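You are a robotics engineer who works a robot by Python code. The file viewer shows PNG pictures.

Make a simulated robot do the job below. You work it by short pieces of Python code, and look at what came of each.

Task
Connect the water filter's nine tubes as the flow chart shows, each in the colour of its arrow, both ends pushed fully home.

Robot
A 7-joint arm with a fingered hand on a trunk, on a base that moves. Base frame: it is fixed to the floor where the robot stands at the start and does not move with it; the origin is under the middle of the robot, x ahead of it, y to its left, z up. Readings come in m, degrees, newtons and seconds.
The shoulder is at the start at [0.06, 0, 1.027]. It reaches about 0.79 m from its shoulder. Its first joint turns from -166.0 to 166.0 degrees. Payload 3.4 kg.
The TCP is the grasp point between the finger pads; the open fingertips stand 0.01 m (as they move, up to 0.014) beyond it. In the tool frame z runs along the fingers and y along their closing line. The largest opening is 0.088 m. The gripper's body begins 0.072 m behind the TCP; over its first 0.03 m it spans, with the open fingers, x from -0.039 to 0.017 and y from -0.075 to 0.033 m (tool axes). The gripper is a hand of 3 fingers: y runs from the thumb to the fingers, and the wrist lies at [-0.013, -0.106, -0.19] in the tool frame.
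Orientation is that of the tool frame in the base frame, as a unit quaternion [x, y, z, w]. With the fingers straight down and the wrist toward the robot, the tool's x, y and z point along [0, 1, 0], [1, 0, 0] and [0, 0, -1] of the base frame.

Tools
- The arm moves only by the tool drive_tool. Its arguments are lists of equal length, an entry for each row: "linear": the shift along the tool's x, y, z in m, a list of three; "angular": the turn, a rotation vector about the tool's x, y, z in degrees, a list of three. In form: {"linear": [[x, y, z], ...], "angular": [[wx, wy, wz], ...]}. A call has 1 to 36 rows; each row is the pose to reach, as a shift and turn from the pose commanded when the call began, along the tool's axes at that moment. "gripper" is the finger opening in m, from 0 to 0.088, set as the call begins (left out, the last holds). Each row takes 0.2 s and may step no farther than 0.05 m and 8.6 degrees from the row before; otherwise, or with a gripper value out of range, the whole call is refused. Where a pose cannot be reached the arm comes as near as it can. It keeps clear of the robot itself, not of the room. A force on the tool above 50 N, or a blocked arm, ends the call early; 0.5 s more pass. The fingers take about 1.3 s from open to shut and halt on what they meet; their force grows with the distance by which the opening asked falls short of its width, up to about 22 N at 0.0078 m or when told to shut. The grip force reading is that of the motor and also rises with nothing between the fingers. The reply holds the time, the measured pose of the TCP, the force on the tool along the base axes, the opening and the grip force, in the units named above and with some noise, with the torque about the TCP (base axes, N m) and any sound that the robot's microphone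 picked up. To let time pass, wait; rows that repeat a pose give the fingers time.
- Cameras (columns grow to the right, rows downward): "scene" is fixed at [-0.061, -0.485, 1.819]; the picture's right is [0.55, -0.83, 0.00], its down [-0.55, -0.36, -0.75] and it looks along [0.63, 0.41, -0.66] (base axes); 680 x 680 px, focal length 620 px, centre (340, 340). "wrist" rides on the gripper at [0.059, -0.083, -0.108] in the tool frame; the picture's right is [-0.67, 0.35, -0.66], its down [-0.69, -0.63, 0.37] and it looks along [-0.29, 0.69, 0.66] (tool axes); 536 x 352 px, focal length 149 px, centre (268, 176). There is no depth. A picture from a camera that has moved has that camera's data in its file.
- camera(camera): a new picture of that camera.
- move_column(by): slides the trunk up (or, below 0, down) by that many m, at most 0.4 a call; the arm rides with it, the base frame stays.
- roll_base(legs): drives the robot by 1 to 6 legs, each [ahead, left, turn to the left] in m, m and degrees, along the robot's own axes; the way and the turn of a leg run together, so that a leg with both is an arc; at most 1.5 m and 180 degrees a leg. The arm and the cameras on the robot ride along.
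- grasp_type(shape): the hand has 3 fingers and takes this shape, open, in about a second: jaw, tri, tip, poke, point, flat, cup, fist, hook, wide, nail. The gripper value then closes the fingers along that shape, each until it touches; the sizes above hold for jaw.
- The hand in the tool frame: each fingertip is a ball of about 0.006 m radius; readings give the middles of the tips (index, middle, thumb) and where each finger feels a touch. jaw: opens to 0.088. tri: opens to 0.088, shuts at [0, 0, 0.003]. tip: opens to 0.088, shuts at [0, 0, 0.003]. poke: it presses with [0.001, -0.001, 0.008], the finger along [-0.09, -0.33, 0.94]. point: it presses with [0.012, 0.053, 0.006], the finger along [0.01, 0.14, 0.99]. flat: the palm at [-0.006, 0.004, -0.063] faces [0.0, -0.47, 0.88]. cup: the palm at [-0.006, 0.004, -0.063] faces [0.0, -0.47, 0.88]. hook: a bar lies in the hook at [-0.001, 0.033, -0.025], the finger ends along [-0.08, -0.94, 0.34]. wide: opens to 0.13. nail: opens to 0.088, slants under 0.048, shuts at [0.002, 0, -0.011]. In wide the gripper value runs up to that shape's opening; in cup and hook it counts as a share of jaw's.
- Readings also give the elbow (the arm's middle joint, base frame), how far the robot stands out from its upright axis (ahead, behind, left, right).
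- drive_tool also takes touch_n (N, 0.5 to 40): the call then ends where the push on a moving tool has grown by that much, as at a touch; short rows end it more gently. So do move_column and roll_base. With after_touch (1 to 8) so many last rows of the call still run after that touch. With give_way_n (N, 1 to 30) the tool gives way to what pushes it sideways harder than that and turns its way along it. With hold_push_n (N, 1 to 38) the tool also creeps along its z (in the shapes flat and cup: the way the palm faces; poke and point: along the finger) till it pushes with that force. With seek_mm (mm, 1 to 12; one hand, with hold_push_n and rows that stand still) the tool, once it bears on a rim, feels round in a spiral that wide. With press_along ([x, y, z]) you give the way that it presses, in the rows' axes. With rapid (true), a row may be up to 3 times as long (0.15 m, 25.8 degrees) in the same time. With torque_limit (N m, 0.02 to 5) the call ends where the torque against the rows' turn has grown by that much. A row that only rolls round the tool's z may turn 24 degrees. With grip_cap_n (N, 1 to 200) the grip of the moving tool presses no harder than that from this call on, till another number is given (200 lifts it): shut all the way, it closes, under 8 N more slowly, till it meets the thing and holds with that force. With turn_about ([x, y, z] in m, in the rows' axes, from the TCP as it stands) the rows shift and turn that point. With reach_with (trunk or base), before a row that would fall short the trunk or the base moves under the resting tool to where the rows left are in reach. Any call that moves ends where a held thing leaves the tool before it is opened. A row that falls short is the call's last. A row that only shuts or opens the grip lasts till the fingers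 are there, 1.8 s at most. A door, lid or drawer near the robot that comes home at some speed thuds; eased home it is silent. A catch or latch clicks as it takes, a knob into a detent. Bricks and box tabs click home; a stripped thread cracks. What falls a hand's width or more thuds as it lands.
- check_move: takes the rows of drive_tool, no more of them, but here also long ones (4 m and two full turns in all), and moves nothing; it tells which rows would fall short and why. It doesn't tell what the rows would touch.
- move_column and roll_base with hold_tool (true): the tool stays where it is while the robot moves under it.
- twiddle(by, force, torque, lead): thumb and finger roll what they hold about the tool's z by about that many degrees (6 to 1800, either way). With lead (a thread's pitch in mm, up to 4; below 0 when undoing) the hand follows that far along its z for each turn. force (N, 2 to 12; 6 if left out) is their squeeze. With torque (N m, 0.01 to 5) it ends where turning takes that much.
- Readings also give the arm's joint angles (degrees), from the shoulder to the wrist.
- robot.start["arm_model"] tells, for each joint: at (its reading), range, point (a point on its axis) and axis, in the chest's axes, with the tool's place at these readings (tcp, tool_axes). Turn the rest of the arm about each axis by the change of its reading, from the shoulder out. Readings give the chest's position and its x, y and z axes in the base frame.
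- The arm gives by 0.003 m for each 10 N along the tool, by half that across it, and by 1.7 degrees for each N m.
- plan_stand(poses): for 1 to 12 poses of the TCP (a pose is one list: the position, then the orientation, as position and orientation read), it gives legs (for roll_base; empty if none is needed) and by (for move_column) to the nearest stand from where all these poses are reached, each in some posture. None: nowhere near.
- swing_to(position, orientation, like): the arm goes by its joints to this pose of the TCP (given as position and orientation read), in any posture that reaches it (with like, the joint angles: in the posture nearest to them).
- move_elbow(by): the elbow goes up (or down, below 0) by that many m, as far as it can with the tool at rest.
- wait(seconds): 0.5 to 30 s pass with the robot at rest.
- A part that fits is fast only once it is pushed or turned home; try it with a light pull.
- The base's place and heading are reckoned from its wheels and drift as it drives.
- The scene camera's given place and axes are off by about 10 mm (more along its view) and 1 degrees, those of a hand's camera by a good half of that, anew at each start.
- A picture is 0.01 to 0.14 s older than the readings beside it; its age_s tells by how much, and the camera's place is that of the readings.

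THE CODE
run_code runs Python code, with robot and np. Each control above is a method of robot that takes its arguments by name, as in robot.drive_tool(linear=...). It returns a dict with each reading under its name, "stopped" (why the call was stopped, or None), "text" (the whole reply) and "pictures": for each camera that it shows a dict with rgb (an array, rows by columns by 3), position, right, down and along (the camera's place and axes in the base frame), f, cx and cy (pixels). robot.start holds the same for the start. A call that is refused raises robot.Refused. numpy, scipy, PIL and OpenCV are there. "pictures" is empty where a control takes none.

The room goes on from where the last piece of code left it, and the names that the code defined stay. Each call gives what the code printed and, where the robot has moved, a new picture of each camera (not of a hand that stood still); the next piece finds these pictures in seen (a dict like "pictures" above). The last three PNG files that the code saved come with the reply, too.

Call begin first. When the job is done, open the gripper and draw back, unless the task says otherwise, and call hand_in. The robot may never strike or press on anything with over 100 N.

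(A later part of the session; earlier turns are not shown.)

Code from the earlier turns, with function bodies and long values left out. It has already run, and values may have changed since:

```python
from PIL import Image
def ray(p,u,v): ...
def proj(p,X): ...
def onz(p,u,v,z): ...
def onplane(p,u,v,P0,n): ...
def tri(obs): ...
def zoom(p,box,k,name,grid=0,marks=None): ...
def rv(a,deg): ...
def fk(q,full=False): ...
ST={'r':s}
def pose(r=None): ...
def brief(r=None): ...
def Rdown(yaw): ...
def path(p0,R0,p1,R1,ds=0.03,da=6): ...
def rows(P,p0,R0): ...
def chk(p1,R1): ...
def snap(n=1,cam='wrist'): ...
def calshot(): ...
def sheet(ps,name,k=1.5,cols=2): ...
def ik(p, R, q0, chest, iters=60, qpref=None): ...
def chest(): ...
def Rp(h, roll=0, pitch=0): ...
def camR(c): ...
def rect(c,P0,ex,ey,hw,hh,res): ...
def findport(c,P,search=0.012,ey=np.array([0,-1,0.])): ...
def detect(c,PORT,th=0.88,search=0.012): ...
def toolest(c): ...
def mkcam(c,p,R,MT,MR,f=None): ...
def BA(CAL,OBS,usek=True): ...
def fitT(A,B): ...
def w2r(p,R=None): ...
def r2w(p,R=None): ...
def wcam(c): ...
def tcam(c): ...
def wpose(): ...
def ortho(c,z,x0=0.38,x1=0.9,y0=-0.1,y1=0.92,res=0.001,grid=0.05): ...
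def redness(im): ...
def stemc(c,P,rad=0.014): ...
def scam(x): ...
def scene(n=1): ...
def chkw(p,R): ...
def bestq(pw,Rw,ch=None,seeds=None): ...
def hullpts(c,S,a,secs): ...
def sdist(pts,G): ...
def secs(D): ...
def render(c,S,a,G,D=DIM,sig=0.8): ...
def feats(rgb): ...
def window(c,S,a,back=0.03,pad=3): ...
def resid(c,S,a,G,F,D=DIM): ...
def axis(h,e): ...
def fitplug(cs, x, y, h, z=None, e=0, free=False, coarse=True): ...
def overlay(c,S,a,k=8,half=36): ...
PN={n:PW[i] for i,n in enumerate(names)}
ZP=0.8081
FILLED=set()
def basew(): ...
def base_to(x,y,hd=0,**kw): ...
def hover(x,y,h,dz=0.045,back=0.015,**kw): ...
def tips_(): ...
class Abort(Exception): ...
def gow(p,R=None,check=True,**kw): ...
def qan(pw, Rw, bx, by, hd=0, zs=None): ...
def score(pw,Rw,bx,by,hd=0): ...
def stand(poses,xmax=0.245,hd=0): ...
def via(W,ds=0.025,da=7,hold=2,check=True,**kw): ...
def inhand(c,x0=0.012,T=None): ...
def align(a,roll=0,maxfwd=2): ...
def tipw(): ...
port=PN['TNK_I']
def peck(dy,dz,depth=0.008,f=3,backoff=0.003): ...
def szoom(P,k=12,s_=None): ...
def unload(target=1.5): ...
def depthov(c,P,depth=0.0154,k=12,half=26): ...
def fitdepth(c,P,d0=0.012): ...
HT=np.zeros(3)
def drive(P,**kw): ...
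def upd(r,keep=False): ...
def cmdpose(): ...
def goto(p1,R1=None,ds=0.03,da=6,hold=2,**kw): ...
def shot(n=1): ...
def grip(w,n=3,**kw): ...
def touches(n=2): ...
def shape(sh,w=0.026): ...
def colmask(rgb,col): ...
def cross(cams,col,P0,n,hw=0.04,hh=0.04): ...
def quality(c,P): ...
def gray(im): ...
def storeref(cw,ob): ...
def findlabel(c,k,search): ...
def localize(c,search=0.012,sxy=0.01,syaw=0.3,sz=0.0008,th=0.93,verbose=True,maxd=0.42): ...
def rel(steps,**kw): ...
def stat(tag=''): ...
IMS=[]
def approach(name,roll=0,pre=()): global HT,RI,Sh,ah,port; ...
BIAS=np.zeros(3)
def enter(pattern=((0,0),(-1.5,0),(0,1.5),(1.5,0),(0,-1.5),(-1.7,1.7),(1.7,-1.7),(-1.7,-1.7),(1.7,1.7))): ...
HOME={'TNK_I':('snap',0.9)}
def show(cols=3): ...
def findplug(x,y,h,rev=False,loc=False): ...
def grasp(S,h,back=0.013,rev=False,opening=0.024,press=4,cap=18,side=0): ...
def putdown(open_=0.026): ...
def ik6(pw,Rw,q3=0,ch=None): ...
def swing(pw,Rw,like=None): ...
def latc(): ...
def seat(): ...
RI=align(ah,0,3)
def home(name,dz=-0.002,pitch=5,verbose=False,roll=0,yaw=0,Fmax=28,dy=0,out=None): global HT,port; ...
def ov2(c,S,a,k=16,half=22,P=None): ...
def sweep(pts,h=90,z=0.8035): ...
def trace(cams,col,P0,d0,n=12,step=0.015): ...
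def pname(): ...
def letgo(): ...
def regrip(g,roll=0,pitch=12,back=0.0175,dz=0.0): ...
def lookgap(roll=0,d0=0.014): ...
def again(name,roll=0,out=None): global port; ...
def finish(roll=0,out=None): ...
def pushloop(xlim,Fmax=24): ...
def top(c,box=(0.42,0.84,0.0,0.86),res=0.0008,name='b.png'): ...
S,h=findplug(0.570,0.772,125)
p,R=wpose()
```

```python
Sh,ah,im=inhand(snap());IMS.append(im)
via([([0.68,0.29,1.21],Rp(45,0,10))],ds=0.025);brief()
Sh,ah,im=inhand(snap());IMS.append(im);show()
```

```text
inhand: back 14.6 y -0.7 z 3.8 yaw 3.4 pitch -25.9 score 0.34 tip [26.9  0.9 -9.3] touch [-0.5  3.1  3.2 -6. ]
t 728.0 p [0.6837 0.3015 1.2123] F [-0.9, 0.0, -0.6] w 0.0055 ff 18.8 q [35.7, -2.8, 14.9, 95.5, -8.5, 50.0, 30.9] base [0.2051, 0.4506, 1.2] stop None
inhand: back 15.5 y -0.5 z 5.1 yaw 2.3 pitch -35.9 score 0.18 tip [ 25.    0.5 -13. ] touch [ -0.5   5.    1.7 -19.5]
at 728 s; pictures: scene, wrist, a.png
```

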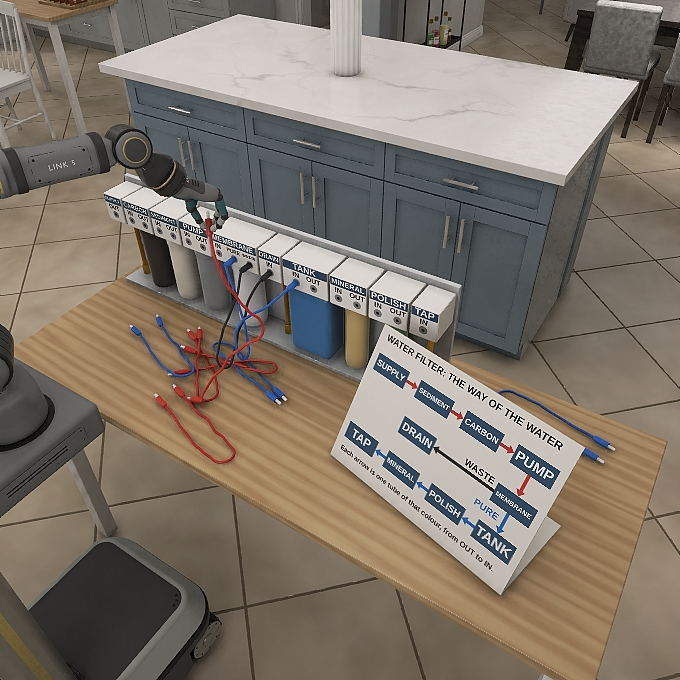

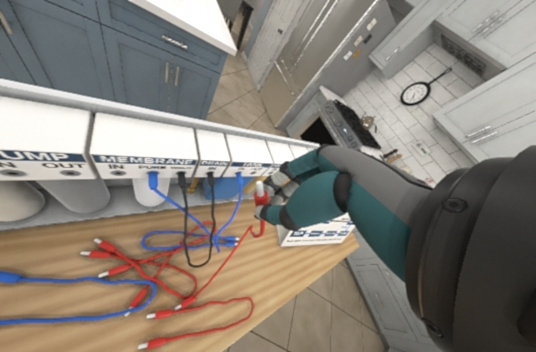

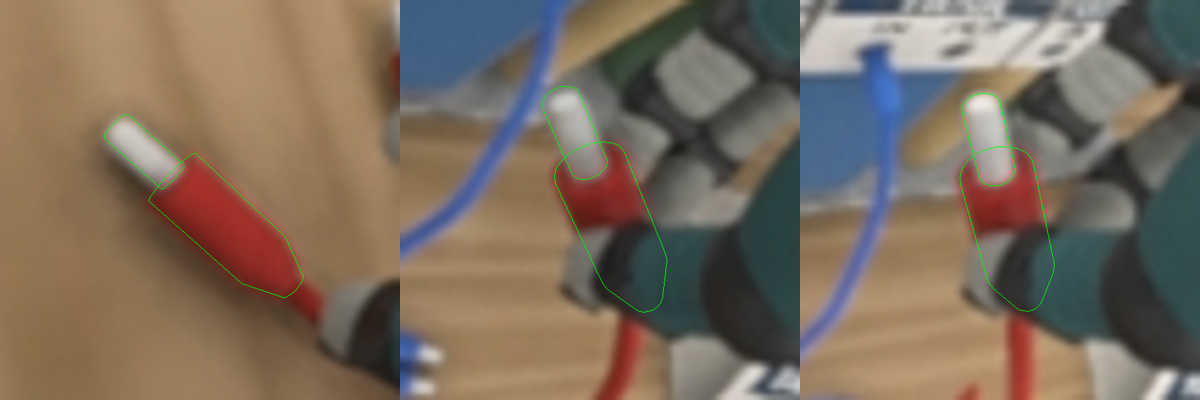

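```python
via([([0.63,0.5,1.12],Rp(55,0,10)),([0.59,0.72,0.92],Rp(60,0,0)),([0.59,0.745,0.832],Rp(60,0,-15))],ds=0.035,hold=1);brief()
grip(0.035,3)
via([([0.59,0.745,0.89],Rp(60,0,-5)),([0.62,0.62,1.0],Rp(50))])
c=shot(2);localize(c);top(wcam(c),(0.42,0.84,0.2,0.86))
```

```text
t 734.2 p [0.5801 0.7519 0.8323] F [0.0, -0.4, -0.5] w 0.0005 ff 8.4 q [91.4, -66.4, 134.9, 86.6, 4.7, 50.9, 82.1] base [0.2051, 0.4506, 1.2] stop None
loc ports [3, 4, 5, 6, 7] labels [3, 4, 5, 6] d [0.5 0.6 0.7 0. ] rms 0.37 yaw 1.48
at 739 s; pictures: scene, wrist, b.png
```

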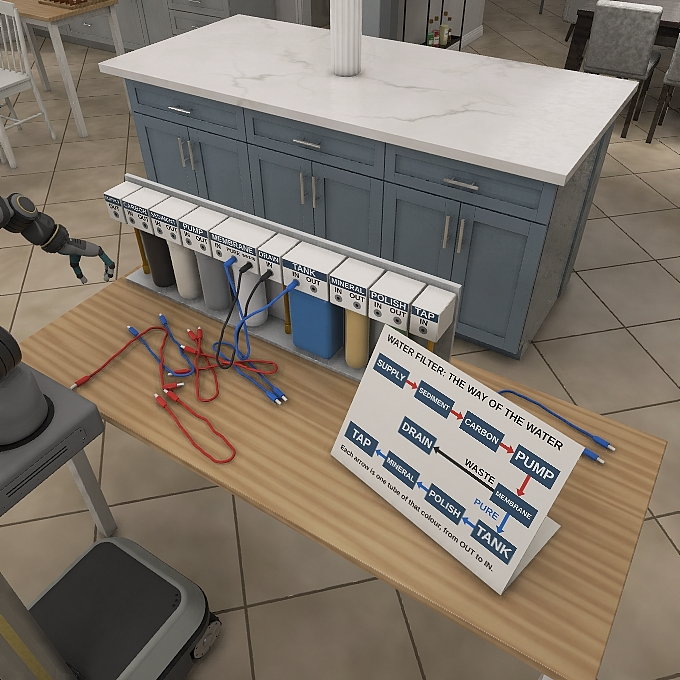

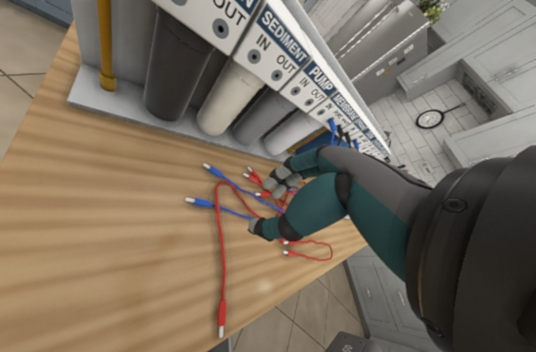

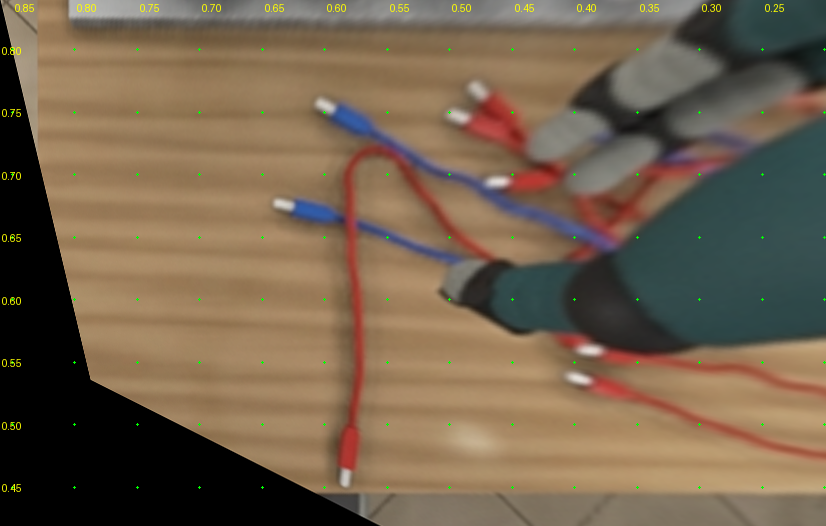

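```python
def grasp(S,h,back=0.013,rev=False,opening=0.024,press=7,cap=22,side=0,roll=-3):
    R=Rp(h+180,roll) if rev else Rp(h,roll)
    P=np.array(S)-axis(h,0)*back+R[:,1]*side
    via([([P[0],P[1],0.84],R),([P[0],P[1],0.821],R,0.01)],gripper=opening,hold=3)
    gow([P[0],P[1],0.803],R,ds=0.002,touch_n=4,hold=0,check=False)
    dz=wpose()[0][2]-ZP;print('down err',((wpose()[0]-P)*1000).round(1))
    if dz>0.0045:
        gow([P[0],P[1],0.85],R);raise Abort('fingers landed on something')
    upd(robot.drive_tool(linear=[[0,0,0]]*3,angular=[[0,0,0]]*3,hold_push_n=press))
    l=[[0,-side*k/3,0] for k in (1,2,3)]
    r=upd(robot.drive_tool(linear=l,angular=[[0,0,0]]*3,gripper=0.0,grip_cap_n=cap,hold_push_n=press))
    if r['finger_force']<cap*0.7:r=grip(0.0,3)
    print('shut',r['width'],r['finger_force'],((wpose()[0]-P)*1000).round(1),np.round(np.array([t or [0,0,0] for t in r.get('touch') or [None]*3])*1000,1).tolist())
    if not 0.005<r['width']<0.0135:
        grip(0.026,3);gow([P[0],P[1],0.85],R);raise Abort('bad grip')
gow([0.68,0.6,1.05],Rp(60))
base_to(0.08,0.42)
swing([0.6,0.5,0.98],Rp(100));brief();c=shot(2);localize(c);A=ortho(wcam(c),ZP,0.42,0.84,0.2,0.75,0.0007)
gow([0.6,0.3,0.93],Rp(60));c=shot(2);localize(c);B=ortho(wcam(c),ZP,0.42,0.84,0.2,0.75,0.0007)
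sheet([A,B],'b.png',1,2)
```

```text
base [ 0.074  0.418 -0.377] None
t 744.7 p [0.598  0.5077 0.9821] F [-0.7, -0.2, 0.1] w 0.0334 ff 0.1 q [-6.3, 18.0, 1.7, 113.9, 4.9, 11.3, -7.1] base [0.0735, 0.4122, 1.1] stop None
loc ports [1, 2, 3, 4, 5, 6] labels [2, 3, 4, 5, 6] d [ 0.2  2.5 -0.6  0.1] rms 0.24 yaw 1.55
loc ports [13] labels [11, 12, 13] d [ 0.1 -0.3 -0.8 -0. ] rms 0.13 yaw 1.53
at 748 s; pictures: scene, wrist, b.png
```

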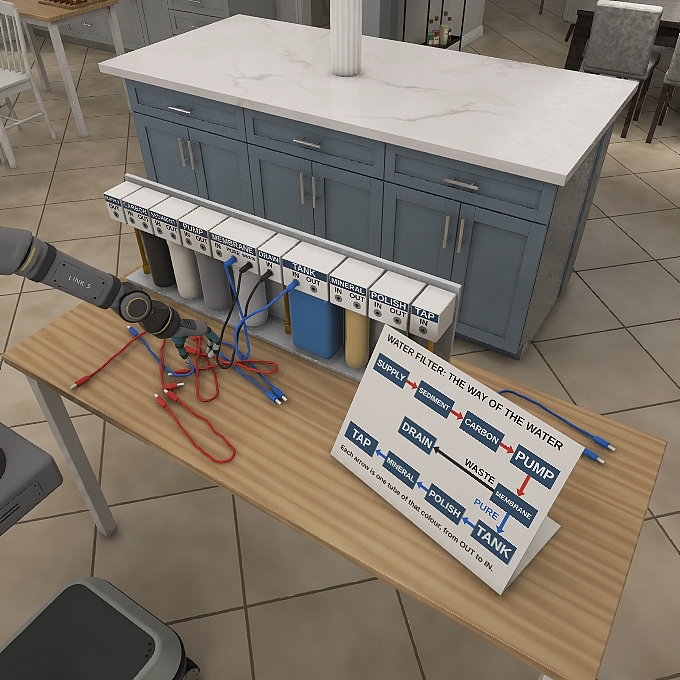

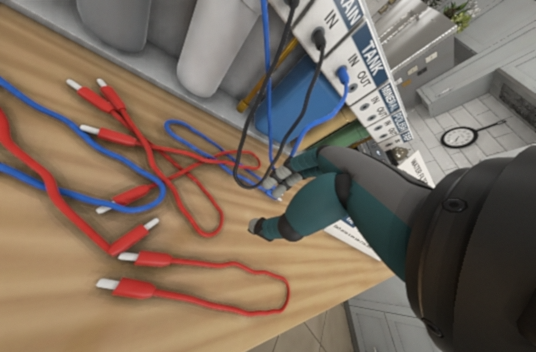

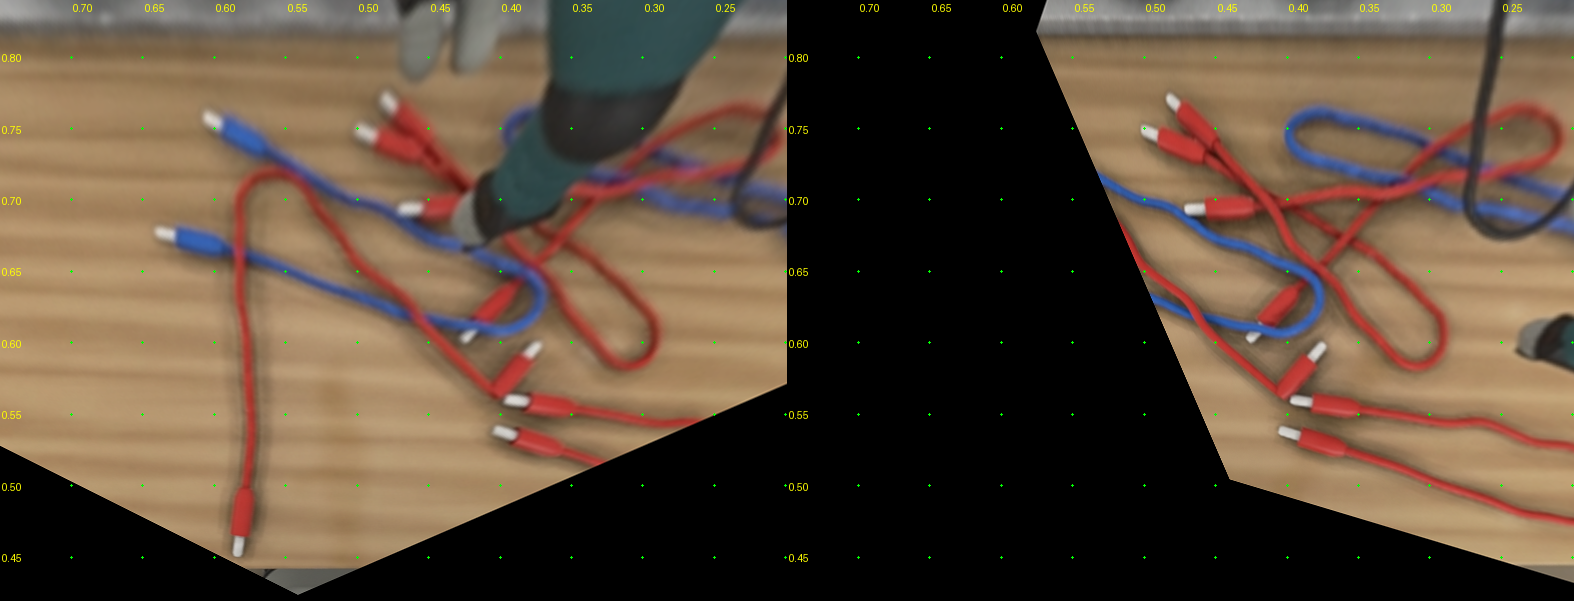

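```python
gow([0.55,0.5,0.97],Rp(110))
swing([0.5,0.58,0.93],Rp(165));brief()
S,h=findplug(0.465,0.582,173);brief()
grasp(S,h)
p,R=wpose()
via([(p+[0,0,0.02],R,0.01),([0.47,0.63,0.95],Rp(85,0,10))],ds=0.03,da=8,hold=0);brief()
base_to(0.285,0.48)
approach('SED_I',roll=10);brief()
show()
```

```text
t 752.8 p [0.4947 0.5871 0.9292] F [0.4, -1.1, 0.0] w 0.0334 ff 0.0 q [-7.8, 23.3, 1.7, 118.0, 60.0, 38.7, -114.5] base [0.0735, 0.4122, 1.1] stop None
plug [0.4663 0.5838 0.8081] 172.5 1.01
t 754.5 p [0.4992 0.5846 0.8479] F [-0.9, -0.4, -0.2] w 0.0334 ff 0.0 q [-3.5, 39.8, 5.2, 111.6, 63.3, 36.6, -131.1] base [0.0735, 0.4122, 1.1] stop None
down err [ 0.3 -1.   2.2]
shut 0.0017 22.2 [-0.6  0.   2.2] [[4.4, 2.5, 3.7], [-4.8, 3.8, 2.4], [-1.6, -11.9, 4.2]]
Traceback (most recent call last):
  File "code79", line 5, in <module>
    grasp(S,h)
    ~~~~~^^^^^
  File "code78", line 16, in grasp
    grip(0.026,3);gow([P[0],P[1],0.85],R);raise Abort('bad grip')
                                          ^^^^^^^^^^^^^^^^^^^^^^^
Abort: bad grip
at 764 s; pictures: scene, wrist
```

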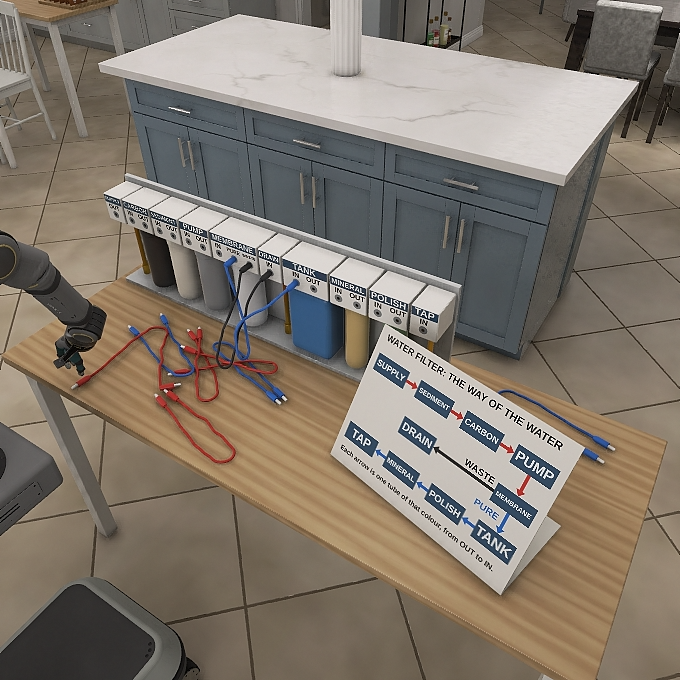

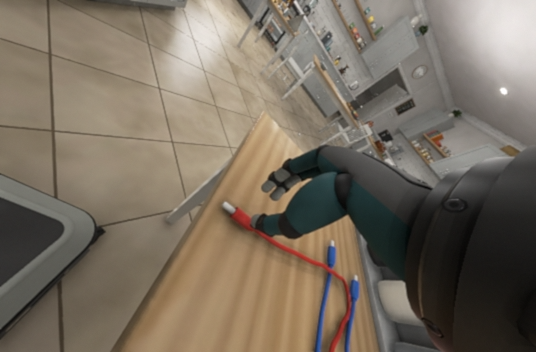

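```python
def grasp(S,h,back=0.013,rev=False,opening=0.022,press=2.5,cap=19,side=0,roll=0,pitch=4,two=False,strict=True):
    R=Rp(h+180,roll,-pitch) if rev else Rp(h,roll,pitch)
    P=np.array(S)-axis(h,0)*back+R[:,1]*side
    via([([P[0],P[1],0.835],R),([P[0],P[1],0.820],R,0.01)],gripper=opening,hold=3)
    gow([P[0],P[1],0.803],R,ds=0.002,touch_n=3,hold=0,check=False)
    dz=wpose()[0][2]-ZP
    if dz>0.005:
        gow([P[0],P[1],0.85],R);raise Abort('fingers landed on something %.4f'%dz)
    l=[[0,-side*k/3,0] for k in (1,2,3)]
    kw=dict(hold_push_n=press) if press else {}
    r=upd(robot.drive_tool(linear=l,angular=[[0,0,0]]*3,gripper=0.0,grip_cap_n=8 if two else cap,**kw))
    if two or r['finger_force']<cap*0.7:r=grip(0.0,3,grip_cap_n=cap)
    T=touches(1)
    print('dz %.1f shut'%(dz*1000),r['width'],r['finger_force'],None if T is None else T.round(1).tolist())
    if strict and (T is None or not 0.006<r['width']<0.0135):
        grip(0.026,3);gow([P[0],P[1],0.85],R);raise Abort('bad grip')
IMS.clear()
for kw in (dict(pitch=0,press=0),dict(pitch=4,press=2.5),dict(pitch=4,press=2.5,roll=4),dict(pitch=4,press=4,two=True),dict(pitch=8,press=6,roll=4,two=True)):
    S,h=findplug(S[0],S[1],h);IMS.pop();print(kw)
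    grasp(S,h,strict=False,**kw)
    p,R=wpose();gow(p+[0,0,0.012],R,ds=0.006);T=touches(4);Sh,ah,im=inhand(snap(),T=T);IMS.append(im);print('   w',ST['r']['width'],None if T is None else T.round(1).tolist())
    gow(p+[0,0,0.001],R,ds=0.006);grip(0.026,3);gow(p+[0,0,0.04],R)
show(5)
```

```text
plug [0.4668 0.5807 0.8081] 173.4 0.88
{'pitch': 0, 'press': 0}
dz 1.7 shut 0.0057 18.8 [[6.2, 7.2, 4.0], [-7.2, 6.0, 3.2], [0.5, -6.9, 2.9]]
inhand: back 12.9 y -0.2 z 2.5 yaw 1.3 pitch 2.0 score 0.16 tip [28.3  0.4  3.5] touch [-0.4  3.   0.3  4.4]
   w 0.0057 [[6.3, 6.2, 3.9], [-6.6, 6.1, 2.9], [-0.1, -7.0, 3.0]]
plug [0.4683 0.5817 0.8081] 171.7 0.91
{'pitch': 4, 'press': 2.5}
dz 2.4 shut 0.0095 19.4 [[6.9, 5.4, 2.4], [-7.4, 6.2, 3.1], [0.2, -7.9, 2.1]]
inhand: back 14.9 y -1.0 z 2.4 yaw -0.4 pitch 2.3 score 0.14 tip [30.2 -1.2  3.6] touch [-1.1  2.5 -0.8  1.1]
   w 0.0081 [[7.2, 5.8, 3.3], [-5.6, 6.1, 3.1], [0.8, -8.0, 2.1]]
plug [0.4669 0.5804 0.8081] 172.0 0.86
{'pitch': 4, 'press': 2.5, 'roll': 4}
dz 3.7 shut 0.0082 18.9 [[7.5, 6.4, 2.6], [-8.4, 5.6, 3.6], [-0.2, -7.8, 3.3]]
inhand: back 12.1 y -1.1 z 3.0 yaw 0.8 pitch 2.5 score 0.11 tip [27.5 -0.7  4.2] touch [-1.   2.7  0.6 -1.6]
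   w 0.0082 [[6.1, 6.3, 2.8], [-7.9, 6.0, 3.2], [-0.7, -8.1, 3.0]]
plug [0.4683 0.579  0.8081] 172.6 0.9
{'pitch': 4, 'press': 4, 'two': True}
dz 2.4 shut 0.0095 18.7 [[7.4, 7.5, 2.9], [-7.4, 6.8, 4.2], [-0.4, -6.8, 2.3]]
inhand: back 13.7 y 0.2 z 2.2 yaw -0.0 pitch 2.3 score 0.15 tip [29.1  0.2  3.4] touch [ 0.   2.5 -0.4  0.9]
   w 0.0093 [[7.1, 6.9, 3.3], [-6.0, 7.0, 3.1], [-0.2, -6.9, 2.1]]
plug [0.4682 0.5792 0.8081] 172.3 0.87
{'pitch': 8, 'press': 6, 'roll': 4, 'two': True}
dz 4.1 shut 0.0093 18.7 [[5.8, 6.2, 2.8], [-7.2, 6.2, 2.6], [-0.1, -8.4, 2.9]]
inhand: back 12.8 y -0.5 z 3.4 yaw -0.3 pitch 9.8 score 0.11 tip [27.8 -0.6  8.2] touch [-0.3  3.  -0.4  4.1]
   w 0.0086 [[6.0, 6.0, 3.8], [-7.1, 6.2, 2.9], [-0.1, -6.7, 3.3]]
at 830 s; pictures: scene, wrist, a.png
```

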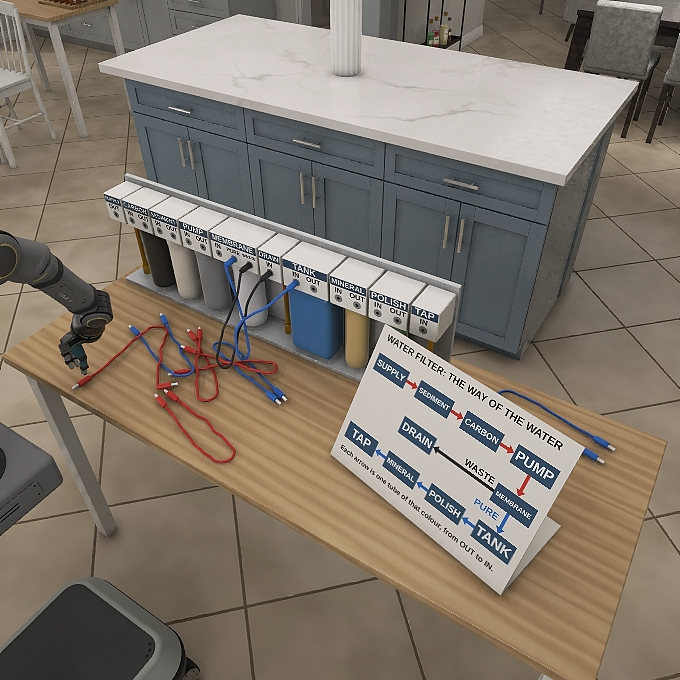

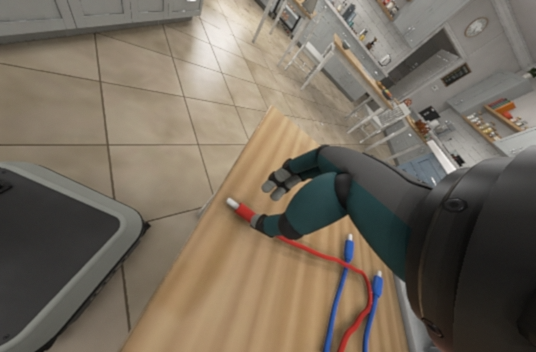

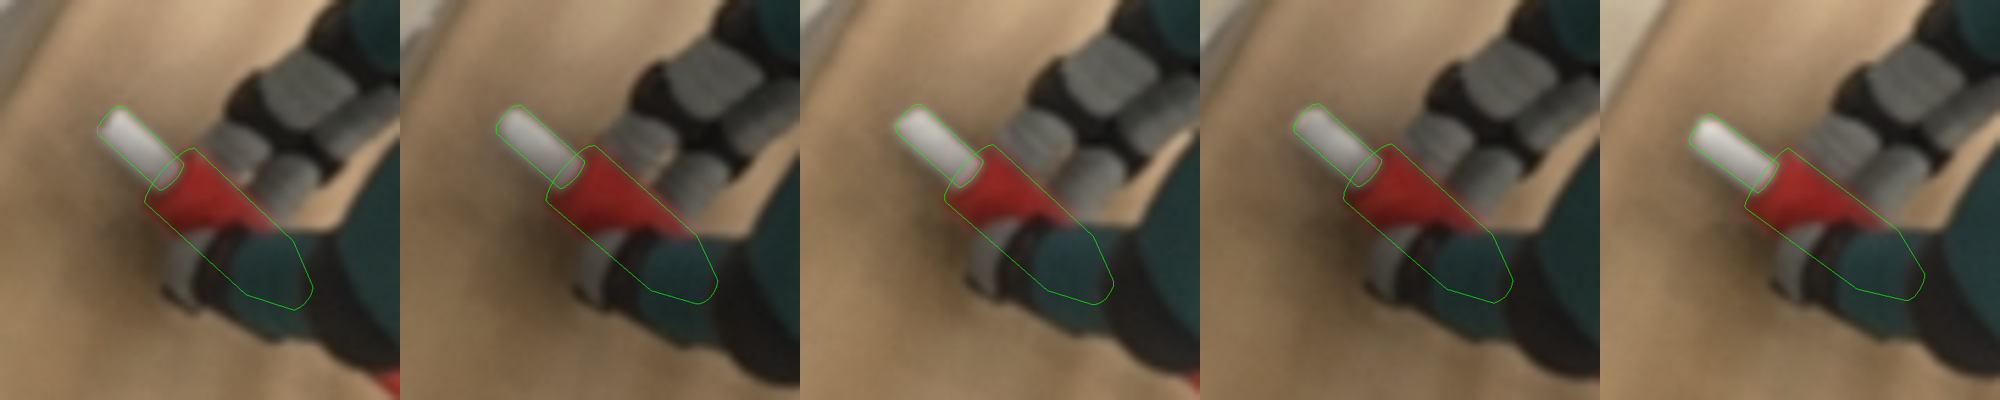

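```python
G=dict(pitch=5,press=4,two=True)
S,h=findplug(S[0],S[1],h)
grasp(S,h,**G)
p,R=wpose()
via([(p+[0,0,0.02],R,0.01),([0.47,0.63,0.93],Rp(85,0,15))],ds=0.03,da=8,hold=0);brief()
base_to(0.285,0.48)
approach('SED_I',roll=10);brief()
show()
```

```text
plug [0.468  0.5786 0.8081] 172.7 0.91
dz 3.4 shut 0.008 19.1 [[7.0, 6.3, 3.2], [-7.0, 5.9, 3.8], [1.0, -8.0, 2.2]]
t 841.1 p [0.4638 0.6361 0.9267] F [0.0, 0.3, -0.2] w 0.0075 ff 18.8 q [-90.2, 23.7, -56.4, 137.1, 165.0, 7.0, -112.2] base [0.0735, 0.4121, 1.1] stop None
base [0.292 0.485 0.169] None
loc ports [2, 3, 4, 5, 6] labels [3, 4, 5] d [-2.3  1.8  0.3  0.1] rms 0.4 yaw 1.66
inhand: back 12.9 y -1.9 z 5.4 yaw -1.6 pitch -0.6 score 0.19 tip [28.3 -2.7  5.1] touch [-1.5  4.1 -1.9  1. ]
t 849.3 p [0.7467 0.6303 1.0234] F [0.2, -0.3, -0.8] w 0.0067 ff 19.0 q [-43.6, 28.2, -21.2, 89.0, 165.0, -76.2, -61.2] base [0.2899, 0.486, 1.7] stop None
at 850 s; pictures: scene, wrist, a.png
```

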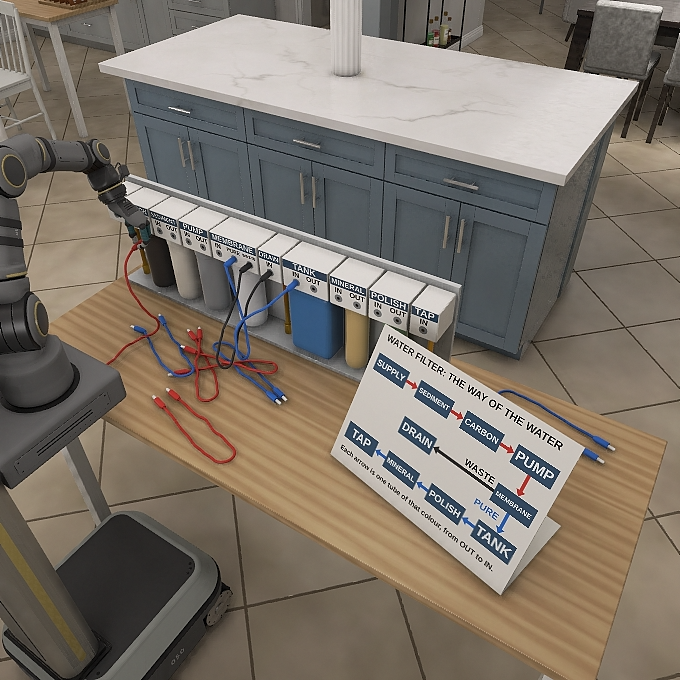

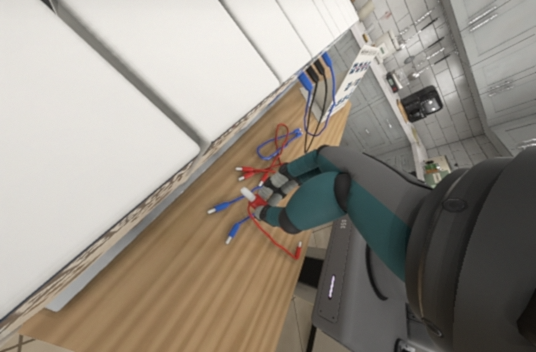

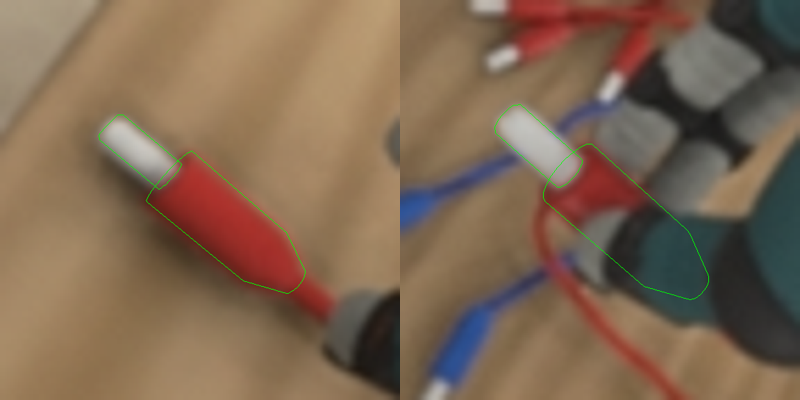

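```python
enter();finish(roll=10);brief();show()
```

```text
try [0. 0.] d [-4.8  1.2 -0.1] F [0.1, -1.1, -0.4] w 0.0002 stop thud
Traceback (most recent call last):
  File "code82", line 2, in <module>
    enter();finish(roll=10);brief();show()
    ~~~~~^^
  File "code48", line 82, in enter
    if ST['r']['width']<0.004:raise Abort('lost plug')
                              ^^^^^^^^^^^^^^^^^^^^^^^^
Abort: lost plug
at 856 s; pictures: scene, wrist
```

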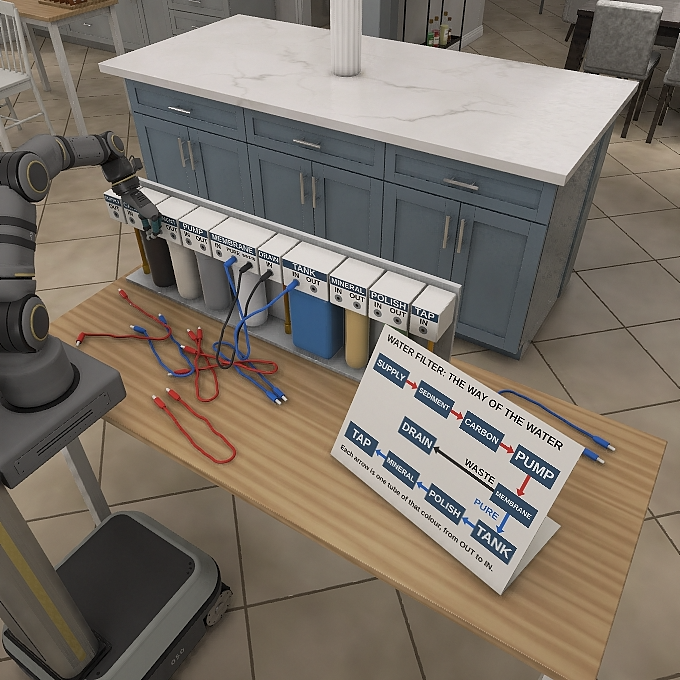

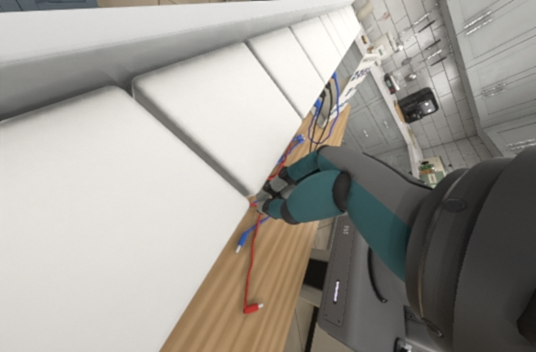

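```python
IMS.clear()
grip(0.026,2)
gow([0.68,0.62,1.05],Rp(0,10))
base_to(0.12,0.5)
swing([0.6,0.68,0.97],Rp(100));brief();c=shot(2);localize(c);top(wcam(c),(0.42,0.84,0.4,0.86))
```

```text
base [0.116 0.499 0.141] None
t 864.9 p [0.5908 0.6912 0.9713] F [-0.1, 0.0, 0.3] w 0.0245 ff 0.1 q [14.4, 22.9, 43.6, 117.8, -74.9, 23.3, 77.2] base [0.1121, 0.4957, 1.8] stop None
loc ports [0, 1, 2] labels [0, 1, 2, 3] d [-0.3  1.6  0.6  0. ] rms 0.3 yaw 1.67
at 865 s; pictures: scene, wrist, b.png
```

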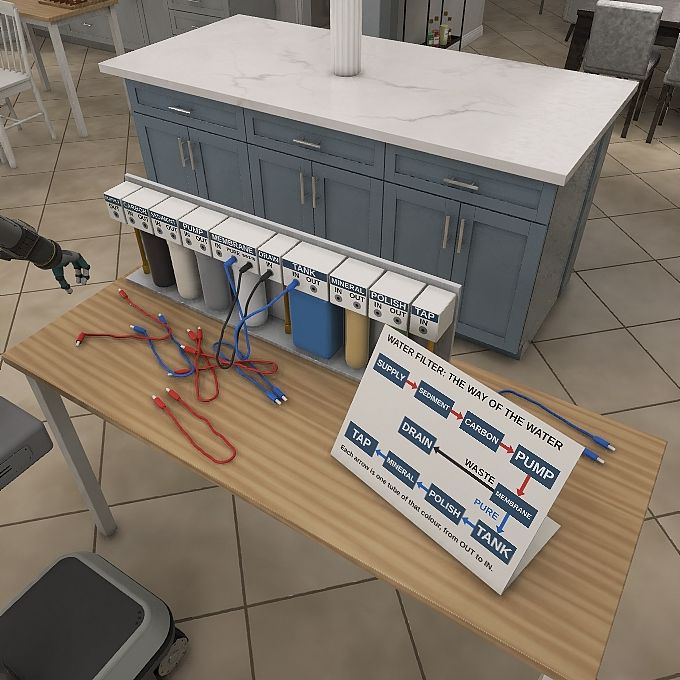

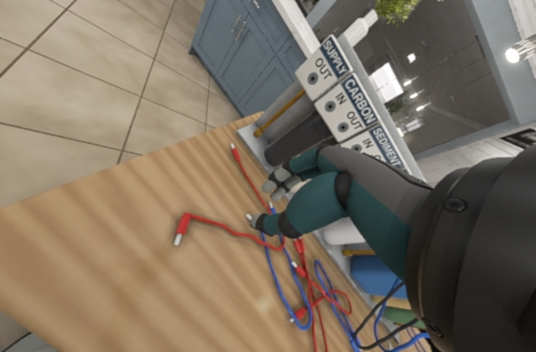

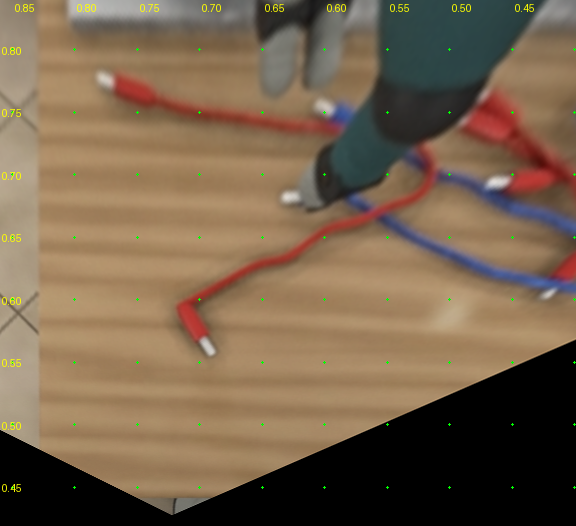

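```python
gow([0.55,0.74,0.97],Rp(80))
base_to(0.27,0.48)
swing([0.73,0.74,0.93],Rp(68));brief();localize(shot())
S,h=findplug(0.774,0.767,68);brief()
def ngrasp(S,h,back=0.019,opening=0.024,cap=10,pitch=0,press=3):
    R=Rp(h,0,pitch);P=np.array(S)-axis(h,0)*back
    if ST['r']['shape']!='nail':shape('nail',opening)
    via([([P[0],P[1],0.825],R),([P[0],P[1],0.809],R,0.01)],gripper=opening,hold=3)
    gow([P[0],P[1],0.790],R,ds=0.002,touch_n=3,hold=0,check=False);print('z',wpose()[0][2]);tips_()
    r=upd(robot.drive_tool(linear=[[0,0,0]]*3,angular=[[0,0,0]]*3,gripper=0.0,grip_cap_n=5,hold_push_n=press))
    r=grip(0.0,3,grip_cap_n=cap);print('shut',r['width'],r['finger_force'],wpose()[0][2]);tips_()
ngrasp(S,h)
def hz():return np.array(zoom(snap(),(230,150,310,230),5,None))
IMS.append(hz())
p,R=wpose();gow(p+[0,0,0.02],R,ds=0.008);IMS.append(hz());tips_()
gow(p+[0,0,0.08],R,ds=0.015);IMS.append(hz());tips_()
upd(robot.wait(seconds=6));IMS.append(hz());brief();tips_()
show()
```

```text
base [0.27  0.479 0.03 ] None
t 870.0 p [0.7183 0.757  0.9307] F [0.0, 0.8, 0.5] w 0.0245 ff 0.1 q [-42.7, 32.8, 1.0, 102.4, -55.2, 42.3, 107.2] base [0.2661, 0.4818, 1.7] stop None
loc ports [0, 1, 2, 3] labels [1, 2, 3, 4] d [-1.6  2.3 -0.6  0.2] rms 0.77 yaw 1.88
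plug [0.7736 0.7676 0.8081] 69.2 0.59
t 872.3 p [0.7466 0.7532 0.8507] F [0.0, -0.1, -0.2] w 0.0245 ff 0.1 q [-43.3, 47.8, -3.4, 95.1, -61.0, 35.1, 114.0] base [0.2661, 0.4818, 1.7] stop None
z 0.7953527384386704
tips [[0.5, 17.9, -9.8], [-8.2, -3.3, -39.4], [1.6, -19.0, -10.7]] touch [[0.0045, 0.0149, -0.004], None, None]
shut 0.0089 10.3 0.7942527384386704
tips [[3.1, 9.4, -11.3], [-6.5, -2.0, -48.6], [2.4, -13.4, -12.2]] touch [[0.0031, 0.0073, -0.0113], None, [0.0024, -0.0089, -0.0113]]
tips [[3.1, 9.4, -11.3], [-6.5, -2.0, -48.6], [2.4, -13.4, -12.2]] touch [[0.0033, 0.0046, -0.0107], None, [0.002, -0.0082, -0.0115]]
tips [[3.1, 9.4, -11.3], [-6.5, -2.0, -48.6], [2.4, -13.4, -12.2]] touch [[0.0035, 0.0055, -0.0111], None, [0.0016, -0.0085, -0.0112]]
t 890.7 p [0.7529 0.77   0.8737] F [0.4, 0.0, 0.3] w 0.008 ff 9.6 q [-42.9, 46.2, -2.0, 92.2, -57.3, 37.5, 108.3] base [0.2661, 0.4818, 1.7] stop None
tips [[3.1, 9.4, -11.3], [-7.4, -1.5, -49.7], [3.2, -11.5, -11.5]] touch [[0.002, 0.006, -0.0106], None, [0.0029, -0.008, -0.0117]]
at 891 s; pictures: scene, wrist, a.png
```

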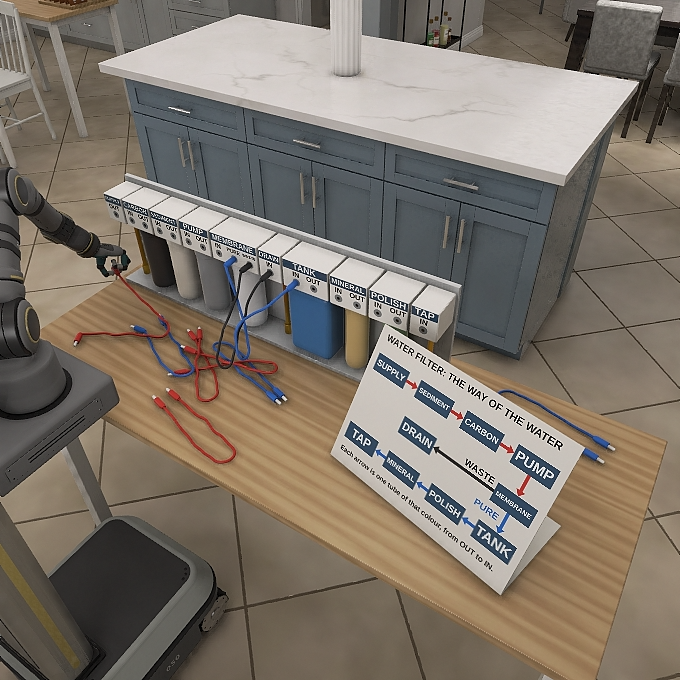

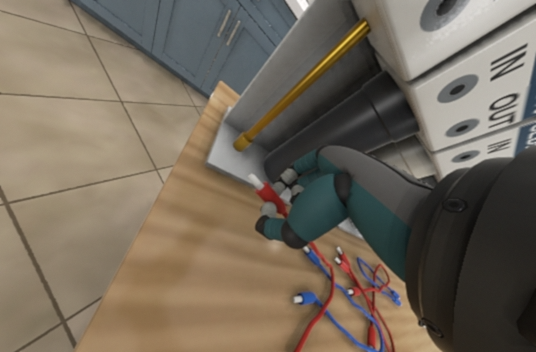

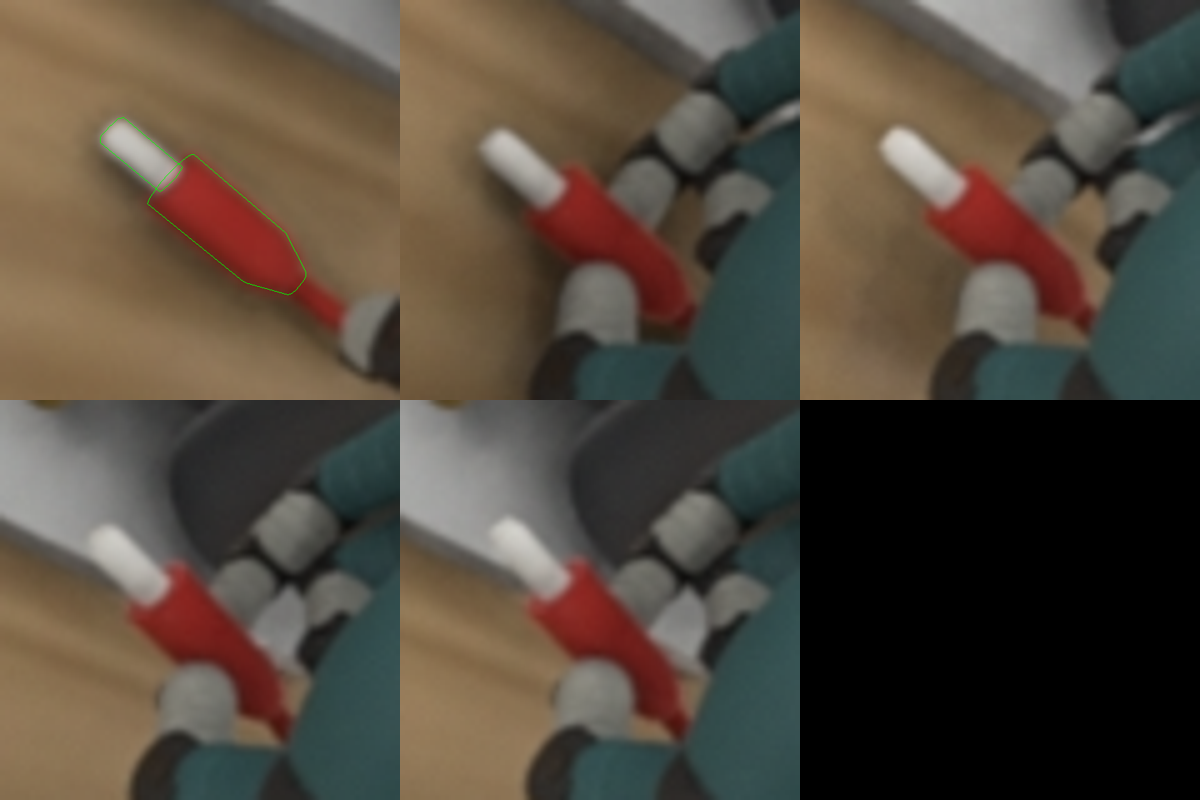

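```python
gow([0.68,0.77,0.85],Rp(60));gow([0.68,0.77,0.803],Rp(60));gow([0.68,0.77,0.79],Rp(60),ds=0.002,touch_n=1.5,hold=0,check=False);grip(0.028,3)
gow([0.68,0.77,0.85],Rp(60));shape('tri')
S,h=findplug(0.689,0.785,60)
def grasp(S,h,back=0.013,rev=False,opening=0.022,press=4,press2=0,cap=18,side=0,roll=0,pitch=0,strict=True,cap1=6):
    R=Rp(h+180,roll,-pitch) if rev else Rp(h,roll,pitch)
    P=np.array(S)-axis(h,0)*back+R[:,1]*side
    via([([P[0],P[1],0.835],R),([P[0],P[1],0.820],R,0.01)],gripper=opening,hold=3)
    gow([P[0],P[1],0.802],R,ds=0.002,touch_n=3,hold=0,check=False)
    dz=wpose()[0][2]-ZP
    if dz>0.005:
        gow([P[0],P[1],0.85],R);raise Abort('fingers landed on something %.4f'%dz)
    l=[[0,-side*k/3,0] for k in (1,2,3)];Z=[[0,0,0]]
    r=upd(robot.drive_tool(linear=l,angular=Z*3,gripper=0.0,grip_cap_n=cap1,hold_push_n=press))
    if press2:r=upd(robot.drive_tool(linear=Z*6,angular=Z*6,hold_push_n=press2))
    r=grip(0.0,2,grip_cap_n=cap);Fz=r['wrist_force'][2]
    t=r.get('touch');T=np.array(t)*1000 if t and all(x is not None for x in t) else None
    print('dz %.1f -> %.1f Fz %.0f shut'%(dz*1000,(wpose()[0][2]-ZP)*1000,Fz),r['width'],r['finger_force'],None if T is None else T.round(1).tolist())
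    if strict and (T is None or not 0.005<r['width']<0.0135):
        grip(0.026,3);gow([P[0],P[1],0.85],R);raise Abort('bad grip')
for kw in (dict(),dict(press2=15),dict(press2=15,cap=13),dict(press2=24,cap=15,cap1=3)):
    print(kw);grasp(S,h,strict=False,**kw)
    p,R=wpose();via([(p+[0,0,0.02],R,0.01),(p+[0,0,0.09],R)]);c0=snap();t0=ST['r']['time'];T0=touches(3)
    upd(robot.wait(seconds=5),True);T1=touches(3);c1=snap();t1=ST['r']['time'];w=ST['r']['width']
    gow(p+[0,0,0.02],R);gow(p+[0,0,0.002],R,ds=0.006);grip(0.026,3);gow(p+[0,0,0.04],R)
    inhand(c0,T=T0);IMS.append(inhand(c1,T=T1)[2]);print('   dt',round(t1-t0,1),'w',w)
    S,h=findplug(S[0],S[1],h);IMS.pop()
show(5)
```

```text
plug [0.6838 0.7892 0.8081] 78.7 0.76
{}
dz 3.1 -> 2.1 Fz 2 shut 0.0077 18.0 [[6.8, 6.1, 2.9], [-7.7, 5.6, 2.9], [0.6, -7.6, 2.7]]
inhand: back 13.8 y -0.4 z 2.6 yaw 2.4 pitch -3.5 score 0.08 tip [29.1  0.8  0.9] touch [-0.6  3.2  1.  -2.4]
inhand: back 13.4 y -1.1 z 2.5 yaw -2.2 pitch -2.1 score 0.06 tip [28.8 -2.2  1.5] touch [-1.2  2.9 -2.8 -0.3]
   dt 7.8 w 0.0065
plug [0.6831 0.7916 0.8081] 79.6 0.75
{'press2': 15}
dz 3.5 -> 2.0 Fz 14 shut 0.0093 18.0 [[7.1, 9.4, 6.0], [-8.0, 6.2, 3.6], [1.1, -9.7, 4.8]]
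inhand: back 13.6 y 0.1 z 2.3 yaw 0.0 pitch 0.4 score 0.08 tip [29.   0.1  2.5] touch [-0.2  2.8 -0.7  5. ]
inhand: back 13.7 y 0.3 z 2.9 yaw 0.7 pitch -0.2 score 0.07 tip [29.1  0.7  2.8] touch [0.2 3.1 0.3 1.1]
   dt 7.0 w 0.0085
plug [0.6852 0.792  0.8081] 81.9 0.73
{'press2': 15, 'cap': 13}
dz 2.2 -> 1.1 Fz 16 shut 0.0105 13.9 [[7.1, 8.1, 4.6], [-8.7, 7.3, 1.5], [0.5, -9.9, 6.3]]
inhand: back 13.2 y -0.0 z 2.3 yaw 0.5 pitch -2.2 score 0.07 tip [28.6  0.2  1.2] touch [-0.   2.3  0.4 -2.6]
inhand: back 13.2 y 0.1 z 2.5 yaw 0.0 pitch -2.8 score 0.07 tip [28.6  0.1  1.1] touch [ 0.1  2.4 -0.2 -2.9]
   dt 6.9 w 0.0104
plug [0.6864 0.7936 0.8081] 80.3 0.75
{'press2': 24, 'cap': 15, 'cap1': 3}
dz 2.2 -> 2.2 Fz 23 shut 0.0088 15.2 [[6.6, 6.0, 3.1], [-8.2, 6.2, 3.6], [0.7, -12.0, 7.0]]
OFF TARGET [-0.0018 -0.0004 -0.0102] 0.2292076827920073
Traceback (most recent call last):
  File "code85", line 23, in <module>
    p,R=wpose();via([(p+[0,0,0.02],R,0.01),(p+[0,0,0.09],R)]);c0=snap();t0=ST['r']['time'];T0=touches(3)
                ~~~^^^^^^^^^^^^^^^^^^^^^^^^^^^^^^^^^^^^^^^^^^
  File "code30", line 19, in via
    if r['stopped']:raise Abort(r['stopped'])
                    ^^^^^^^^^^^^^^^^^^^^^^^^^
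Abort: off target
at 981 s; pictures: scene, wrist
```

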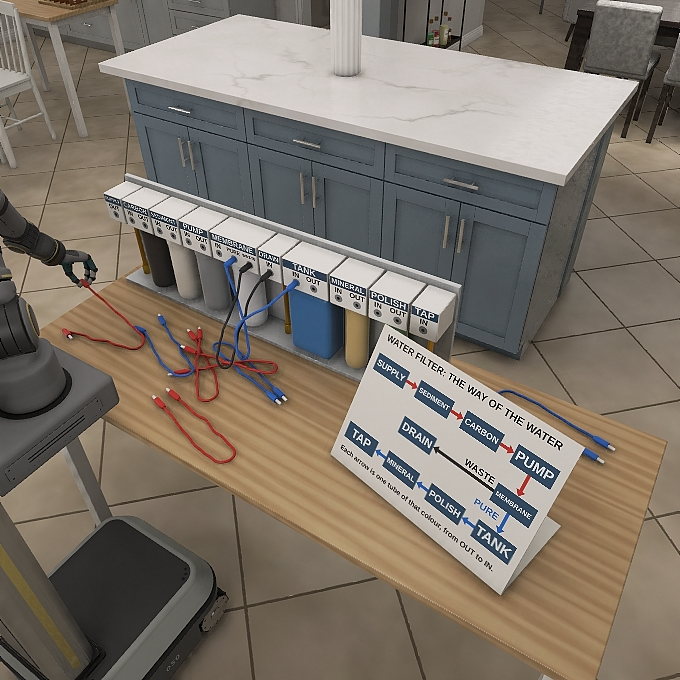

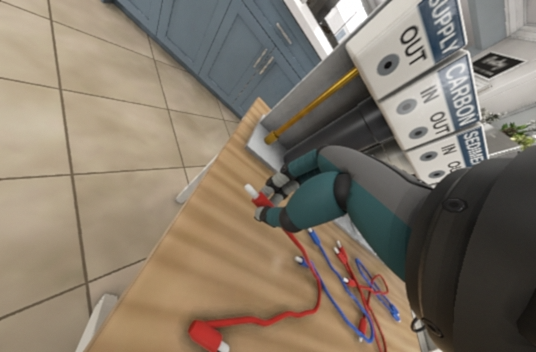

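```python
IMS.clear()
G=dict(press2=14,cap=14)
def lift(d=0.028): rel([[0,0,d*k/4] for k in (1,2,3,4,4)])
def enter(pattern=((0,0),(-1.5,0),(0,1.5),(1.5,0),(0,-1.5),(-1.7,1.7),(1.7,-1.7),(-1.7,-1.7),(1.7,1.7))):
    via([(port+BIAS-[0.012,0,0]-RI@HT,RI,0.015),(port+BIAS-[0.004,0,0]-RI@HT,RI,0.004)],check=False)
    last=np.zeros(2);x=-0.004
    for k,o in enumerate(pattern):
        o=np.array(o)/1000
        if k:
            dd=o-last;bo=max(0.003,d[0]/1000+0.003);rel([[-bo,0,0],[-bo,*dd],[-bo,*dd]]);x=d[0]/1000-bo
        last=o
        n=int(round((0.009-x)/0.0025))
        r=rel([[0.0025*(i+1),0,0] for i in range(n)],touch_n=5);d=stat('try %s'%(o*1000))
        if ST['r']['width']<0.003:raise Abort('lost plug')
        if d[0]>4.5:return True
    raise Abort('hole not found')
approach('SED_I',roll=10,pre=[([0.68,0.70,0.98],Rp(30,5,10),0.03)]);brief()
enter();finish(roll=10);brief();show()
```

```text
loc ports [2, 3, 4, 5, 6] labels [3, 4, 5] d [ 0.2 -0.1  0.5  0.2] rms 0.4 yaw 2.07
inhand: back 12.0 y -0.8 z 2.2 yaw 1.7 pitch -4.5 score 0.16 tip [27.3 -0.   0. ] touch [-1.1  2.7  1.1 -3.2]
t 985.9 p [0.7465 0.6332 1.0244] F [0.1, -0.5, -0.8] w 0.0077 ff 15.1 q [-37.1, 31.7, -14.8, 82.6, -17.2, 78.4, 119.2] base [0.2661, 0.4818, 1.7] stop None
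try [0. 0.] d [ 1.7 -0.  -2.2] F [-1.6, 1.3, -2.9] w 0.0072 stop 
try [-1.5  0. ] d [-0.7 -1.  -1.2] F [-2.3, 0.4, -0.5] w 0.0073 stop 
try [0.  1.5] d [0.3 2.1 0.2] F [-1.4, -0.7, 0.2] w 0.0077 stop 
try [1.5 0. ] d [-0.2  1.   0.7] F [-3.0, 0.2, -1.1] w 0.007 stop 
try [ 0.  -1.5] d [ 1.6 -2.2 -1.8] F [-3.4, -0.8, -0.7] w 0.007 stop 
try [-1.7  1.7] d [ 1.1 -3.1  0.2] F [-2.5, -0.7, -0.1] w 0.0077 stop 
try [ 1.7 -1.7] d [ 0.6  0.6 -1.4] F [-1.9, 0.0, -0.8] w 0.008 stop 
try [-1.7 -1.7] d [ 1.9 -3.3 -1. ] F [-2.2, 0.5, -0.5] w 0.008 stop 
try [1.7 1.7] d [1.6 1.  0.5] F [-2.9, 0.2, -0.5] w 0.007 stop 
Traceback (most recent call last):
  File "code86", line 19, in <module>
    enter();finish(roll=10);brief();show()
    ~~~~~^^
  File "code86", line 17, in enter
    raise Abort('hole not found')
Abort: hole not found
at 1008 s; pictures: scene, wrist
```

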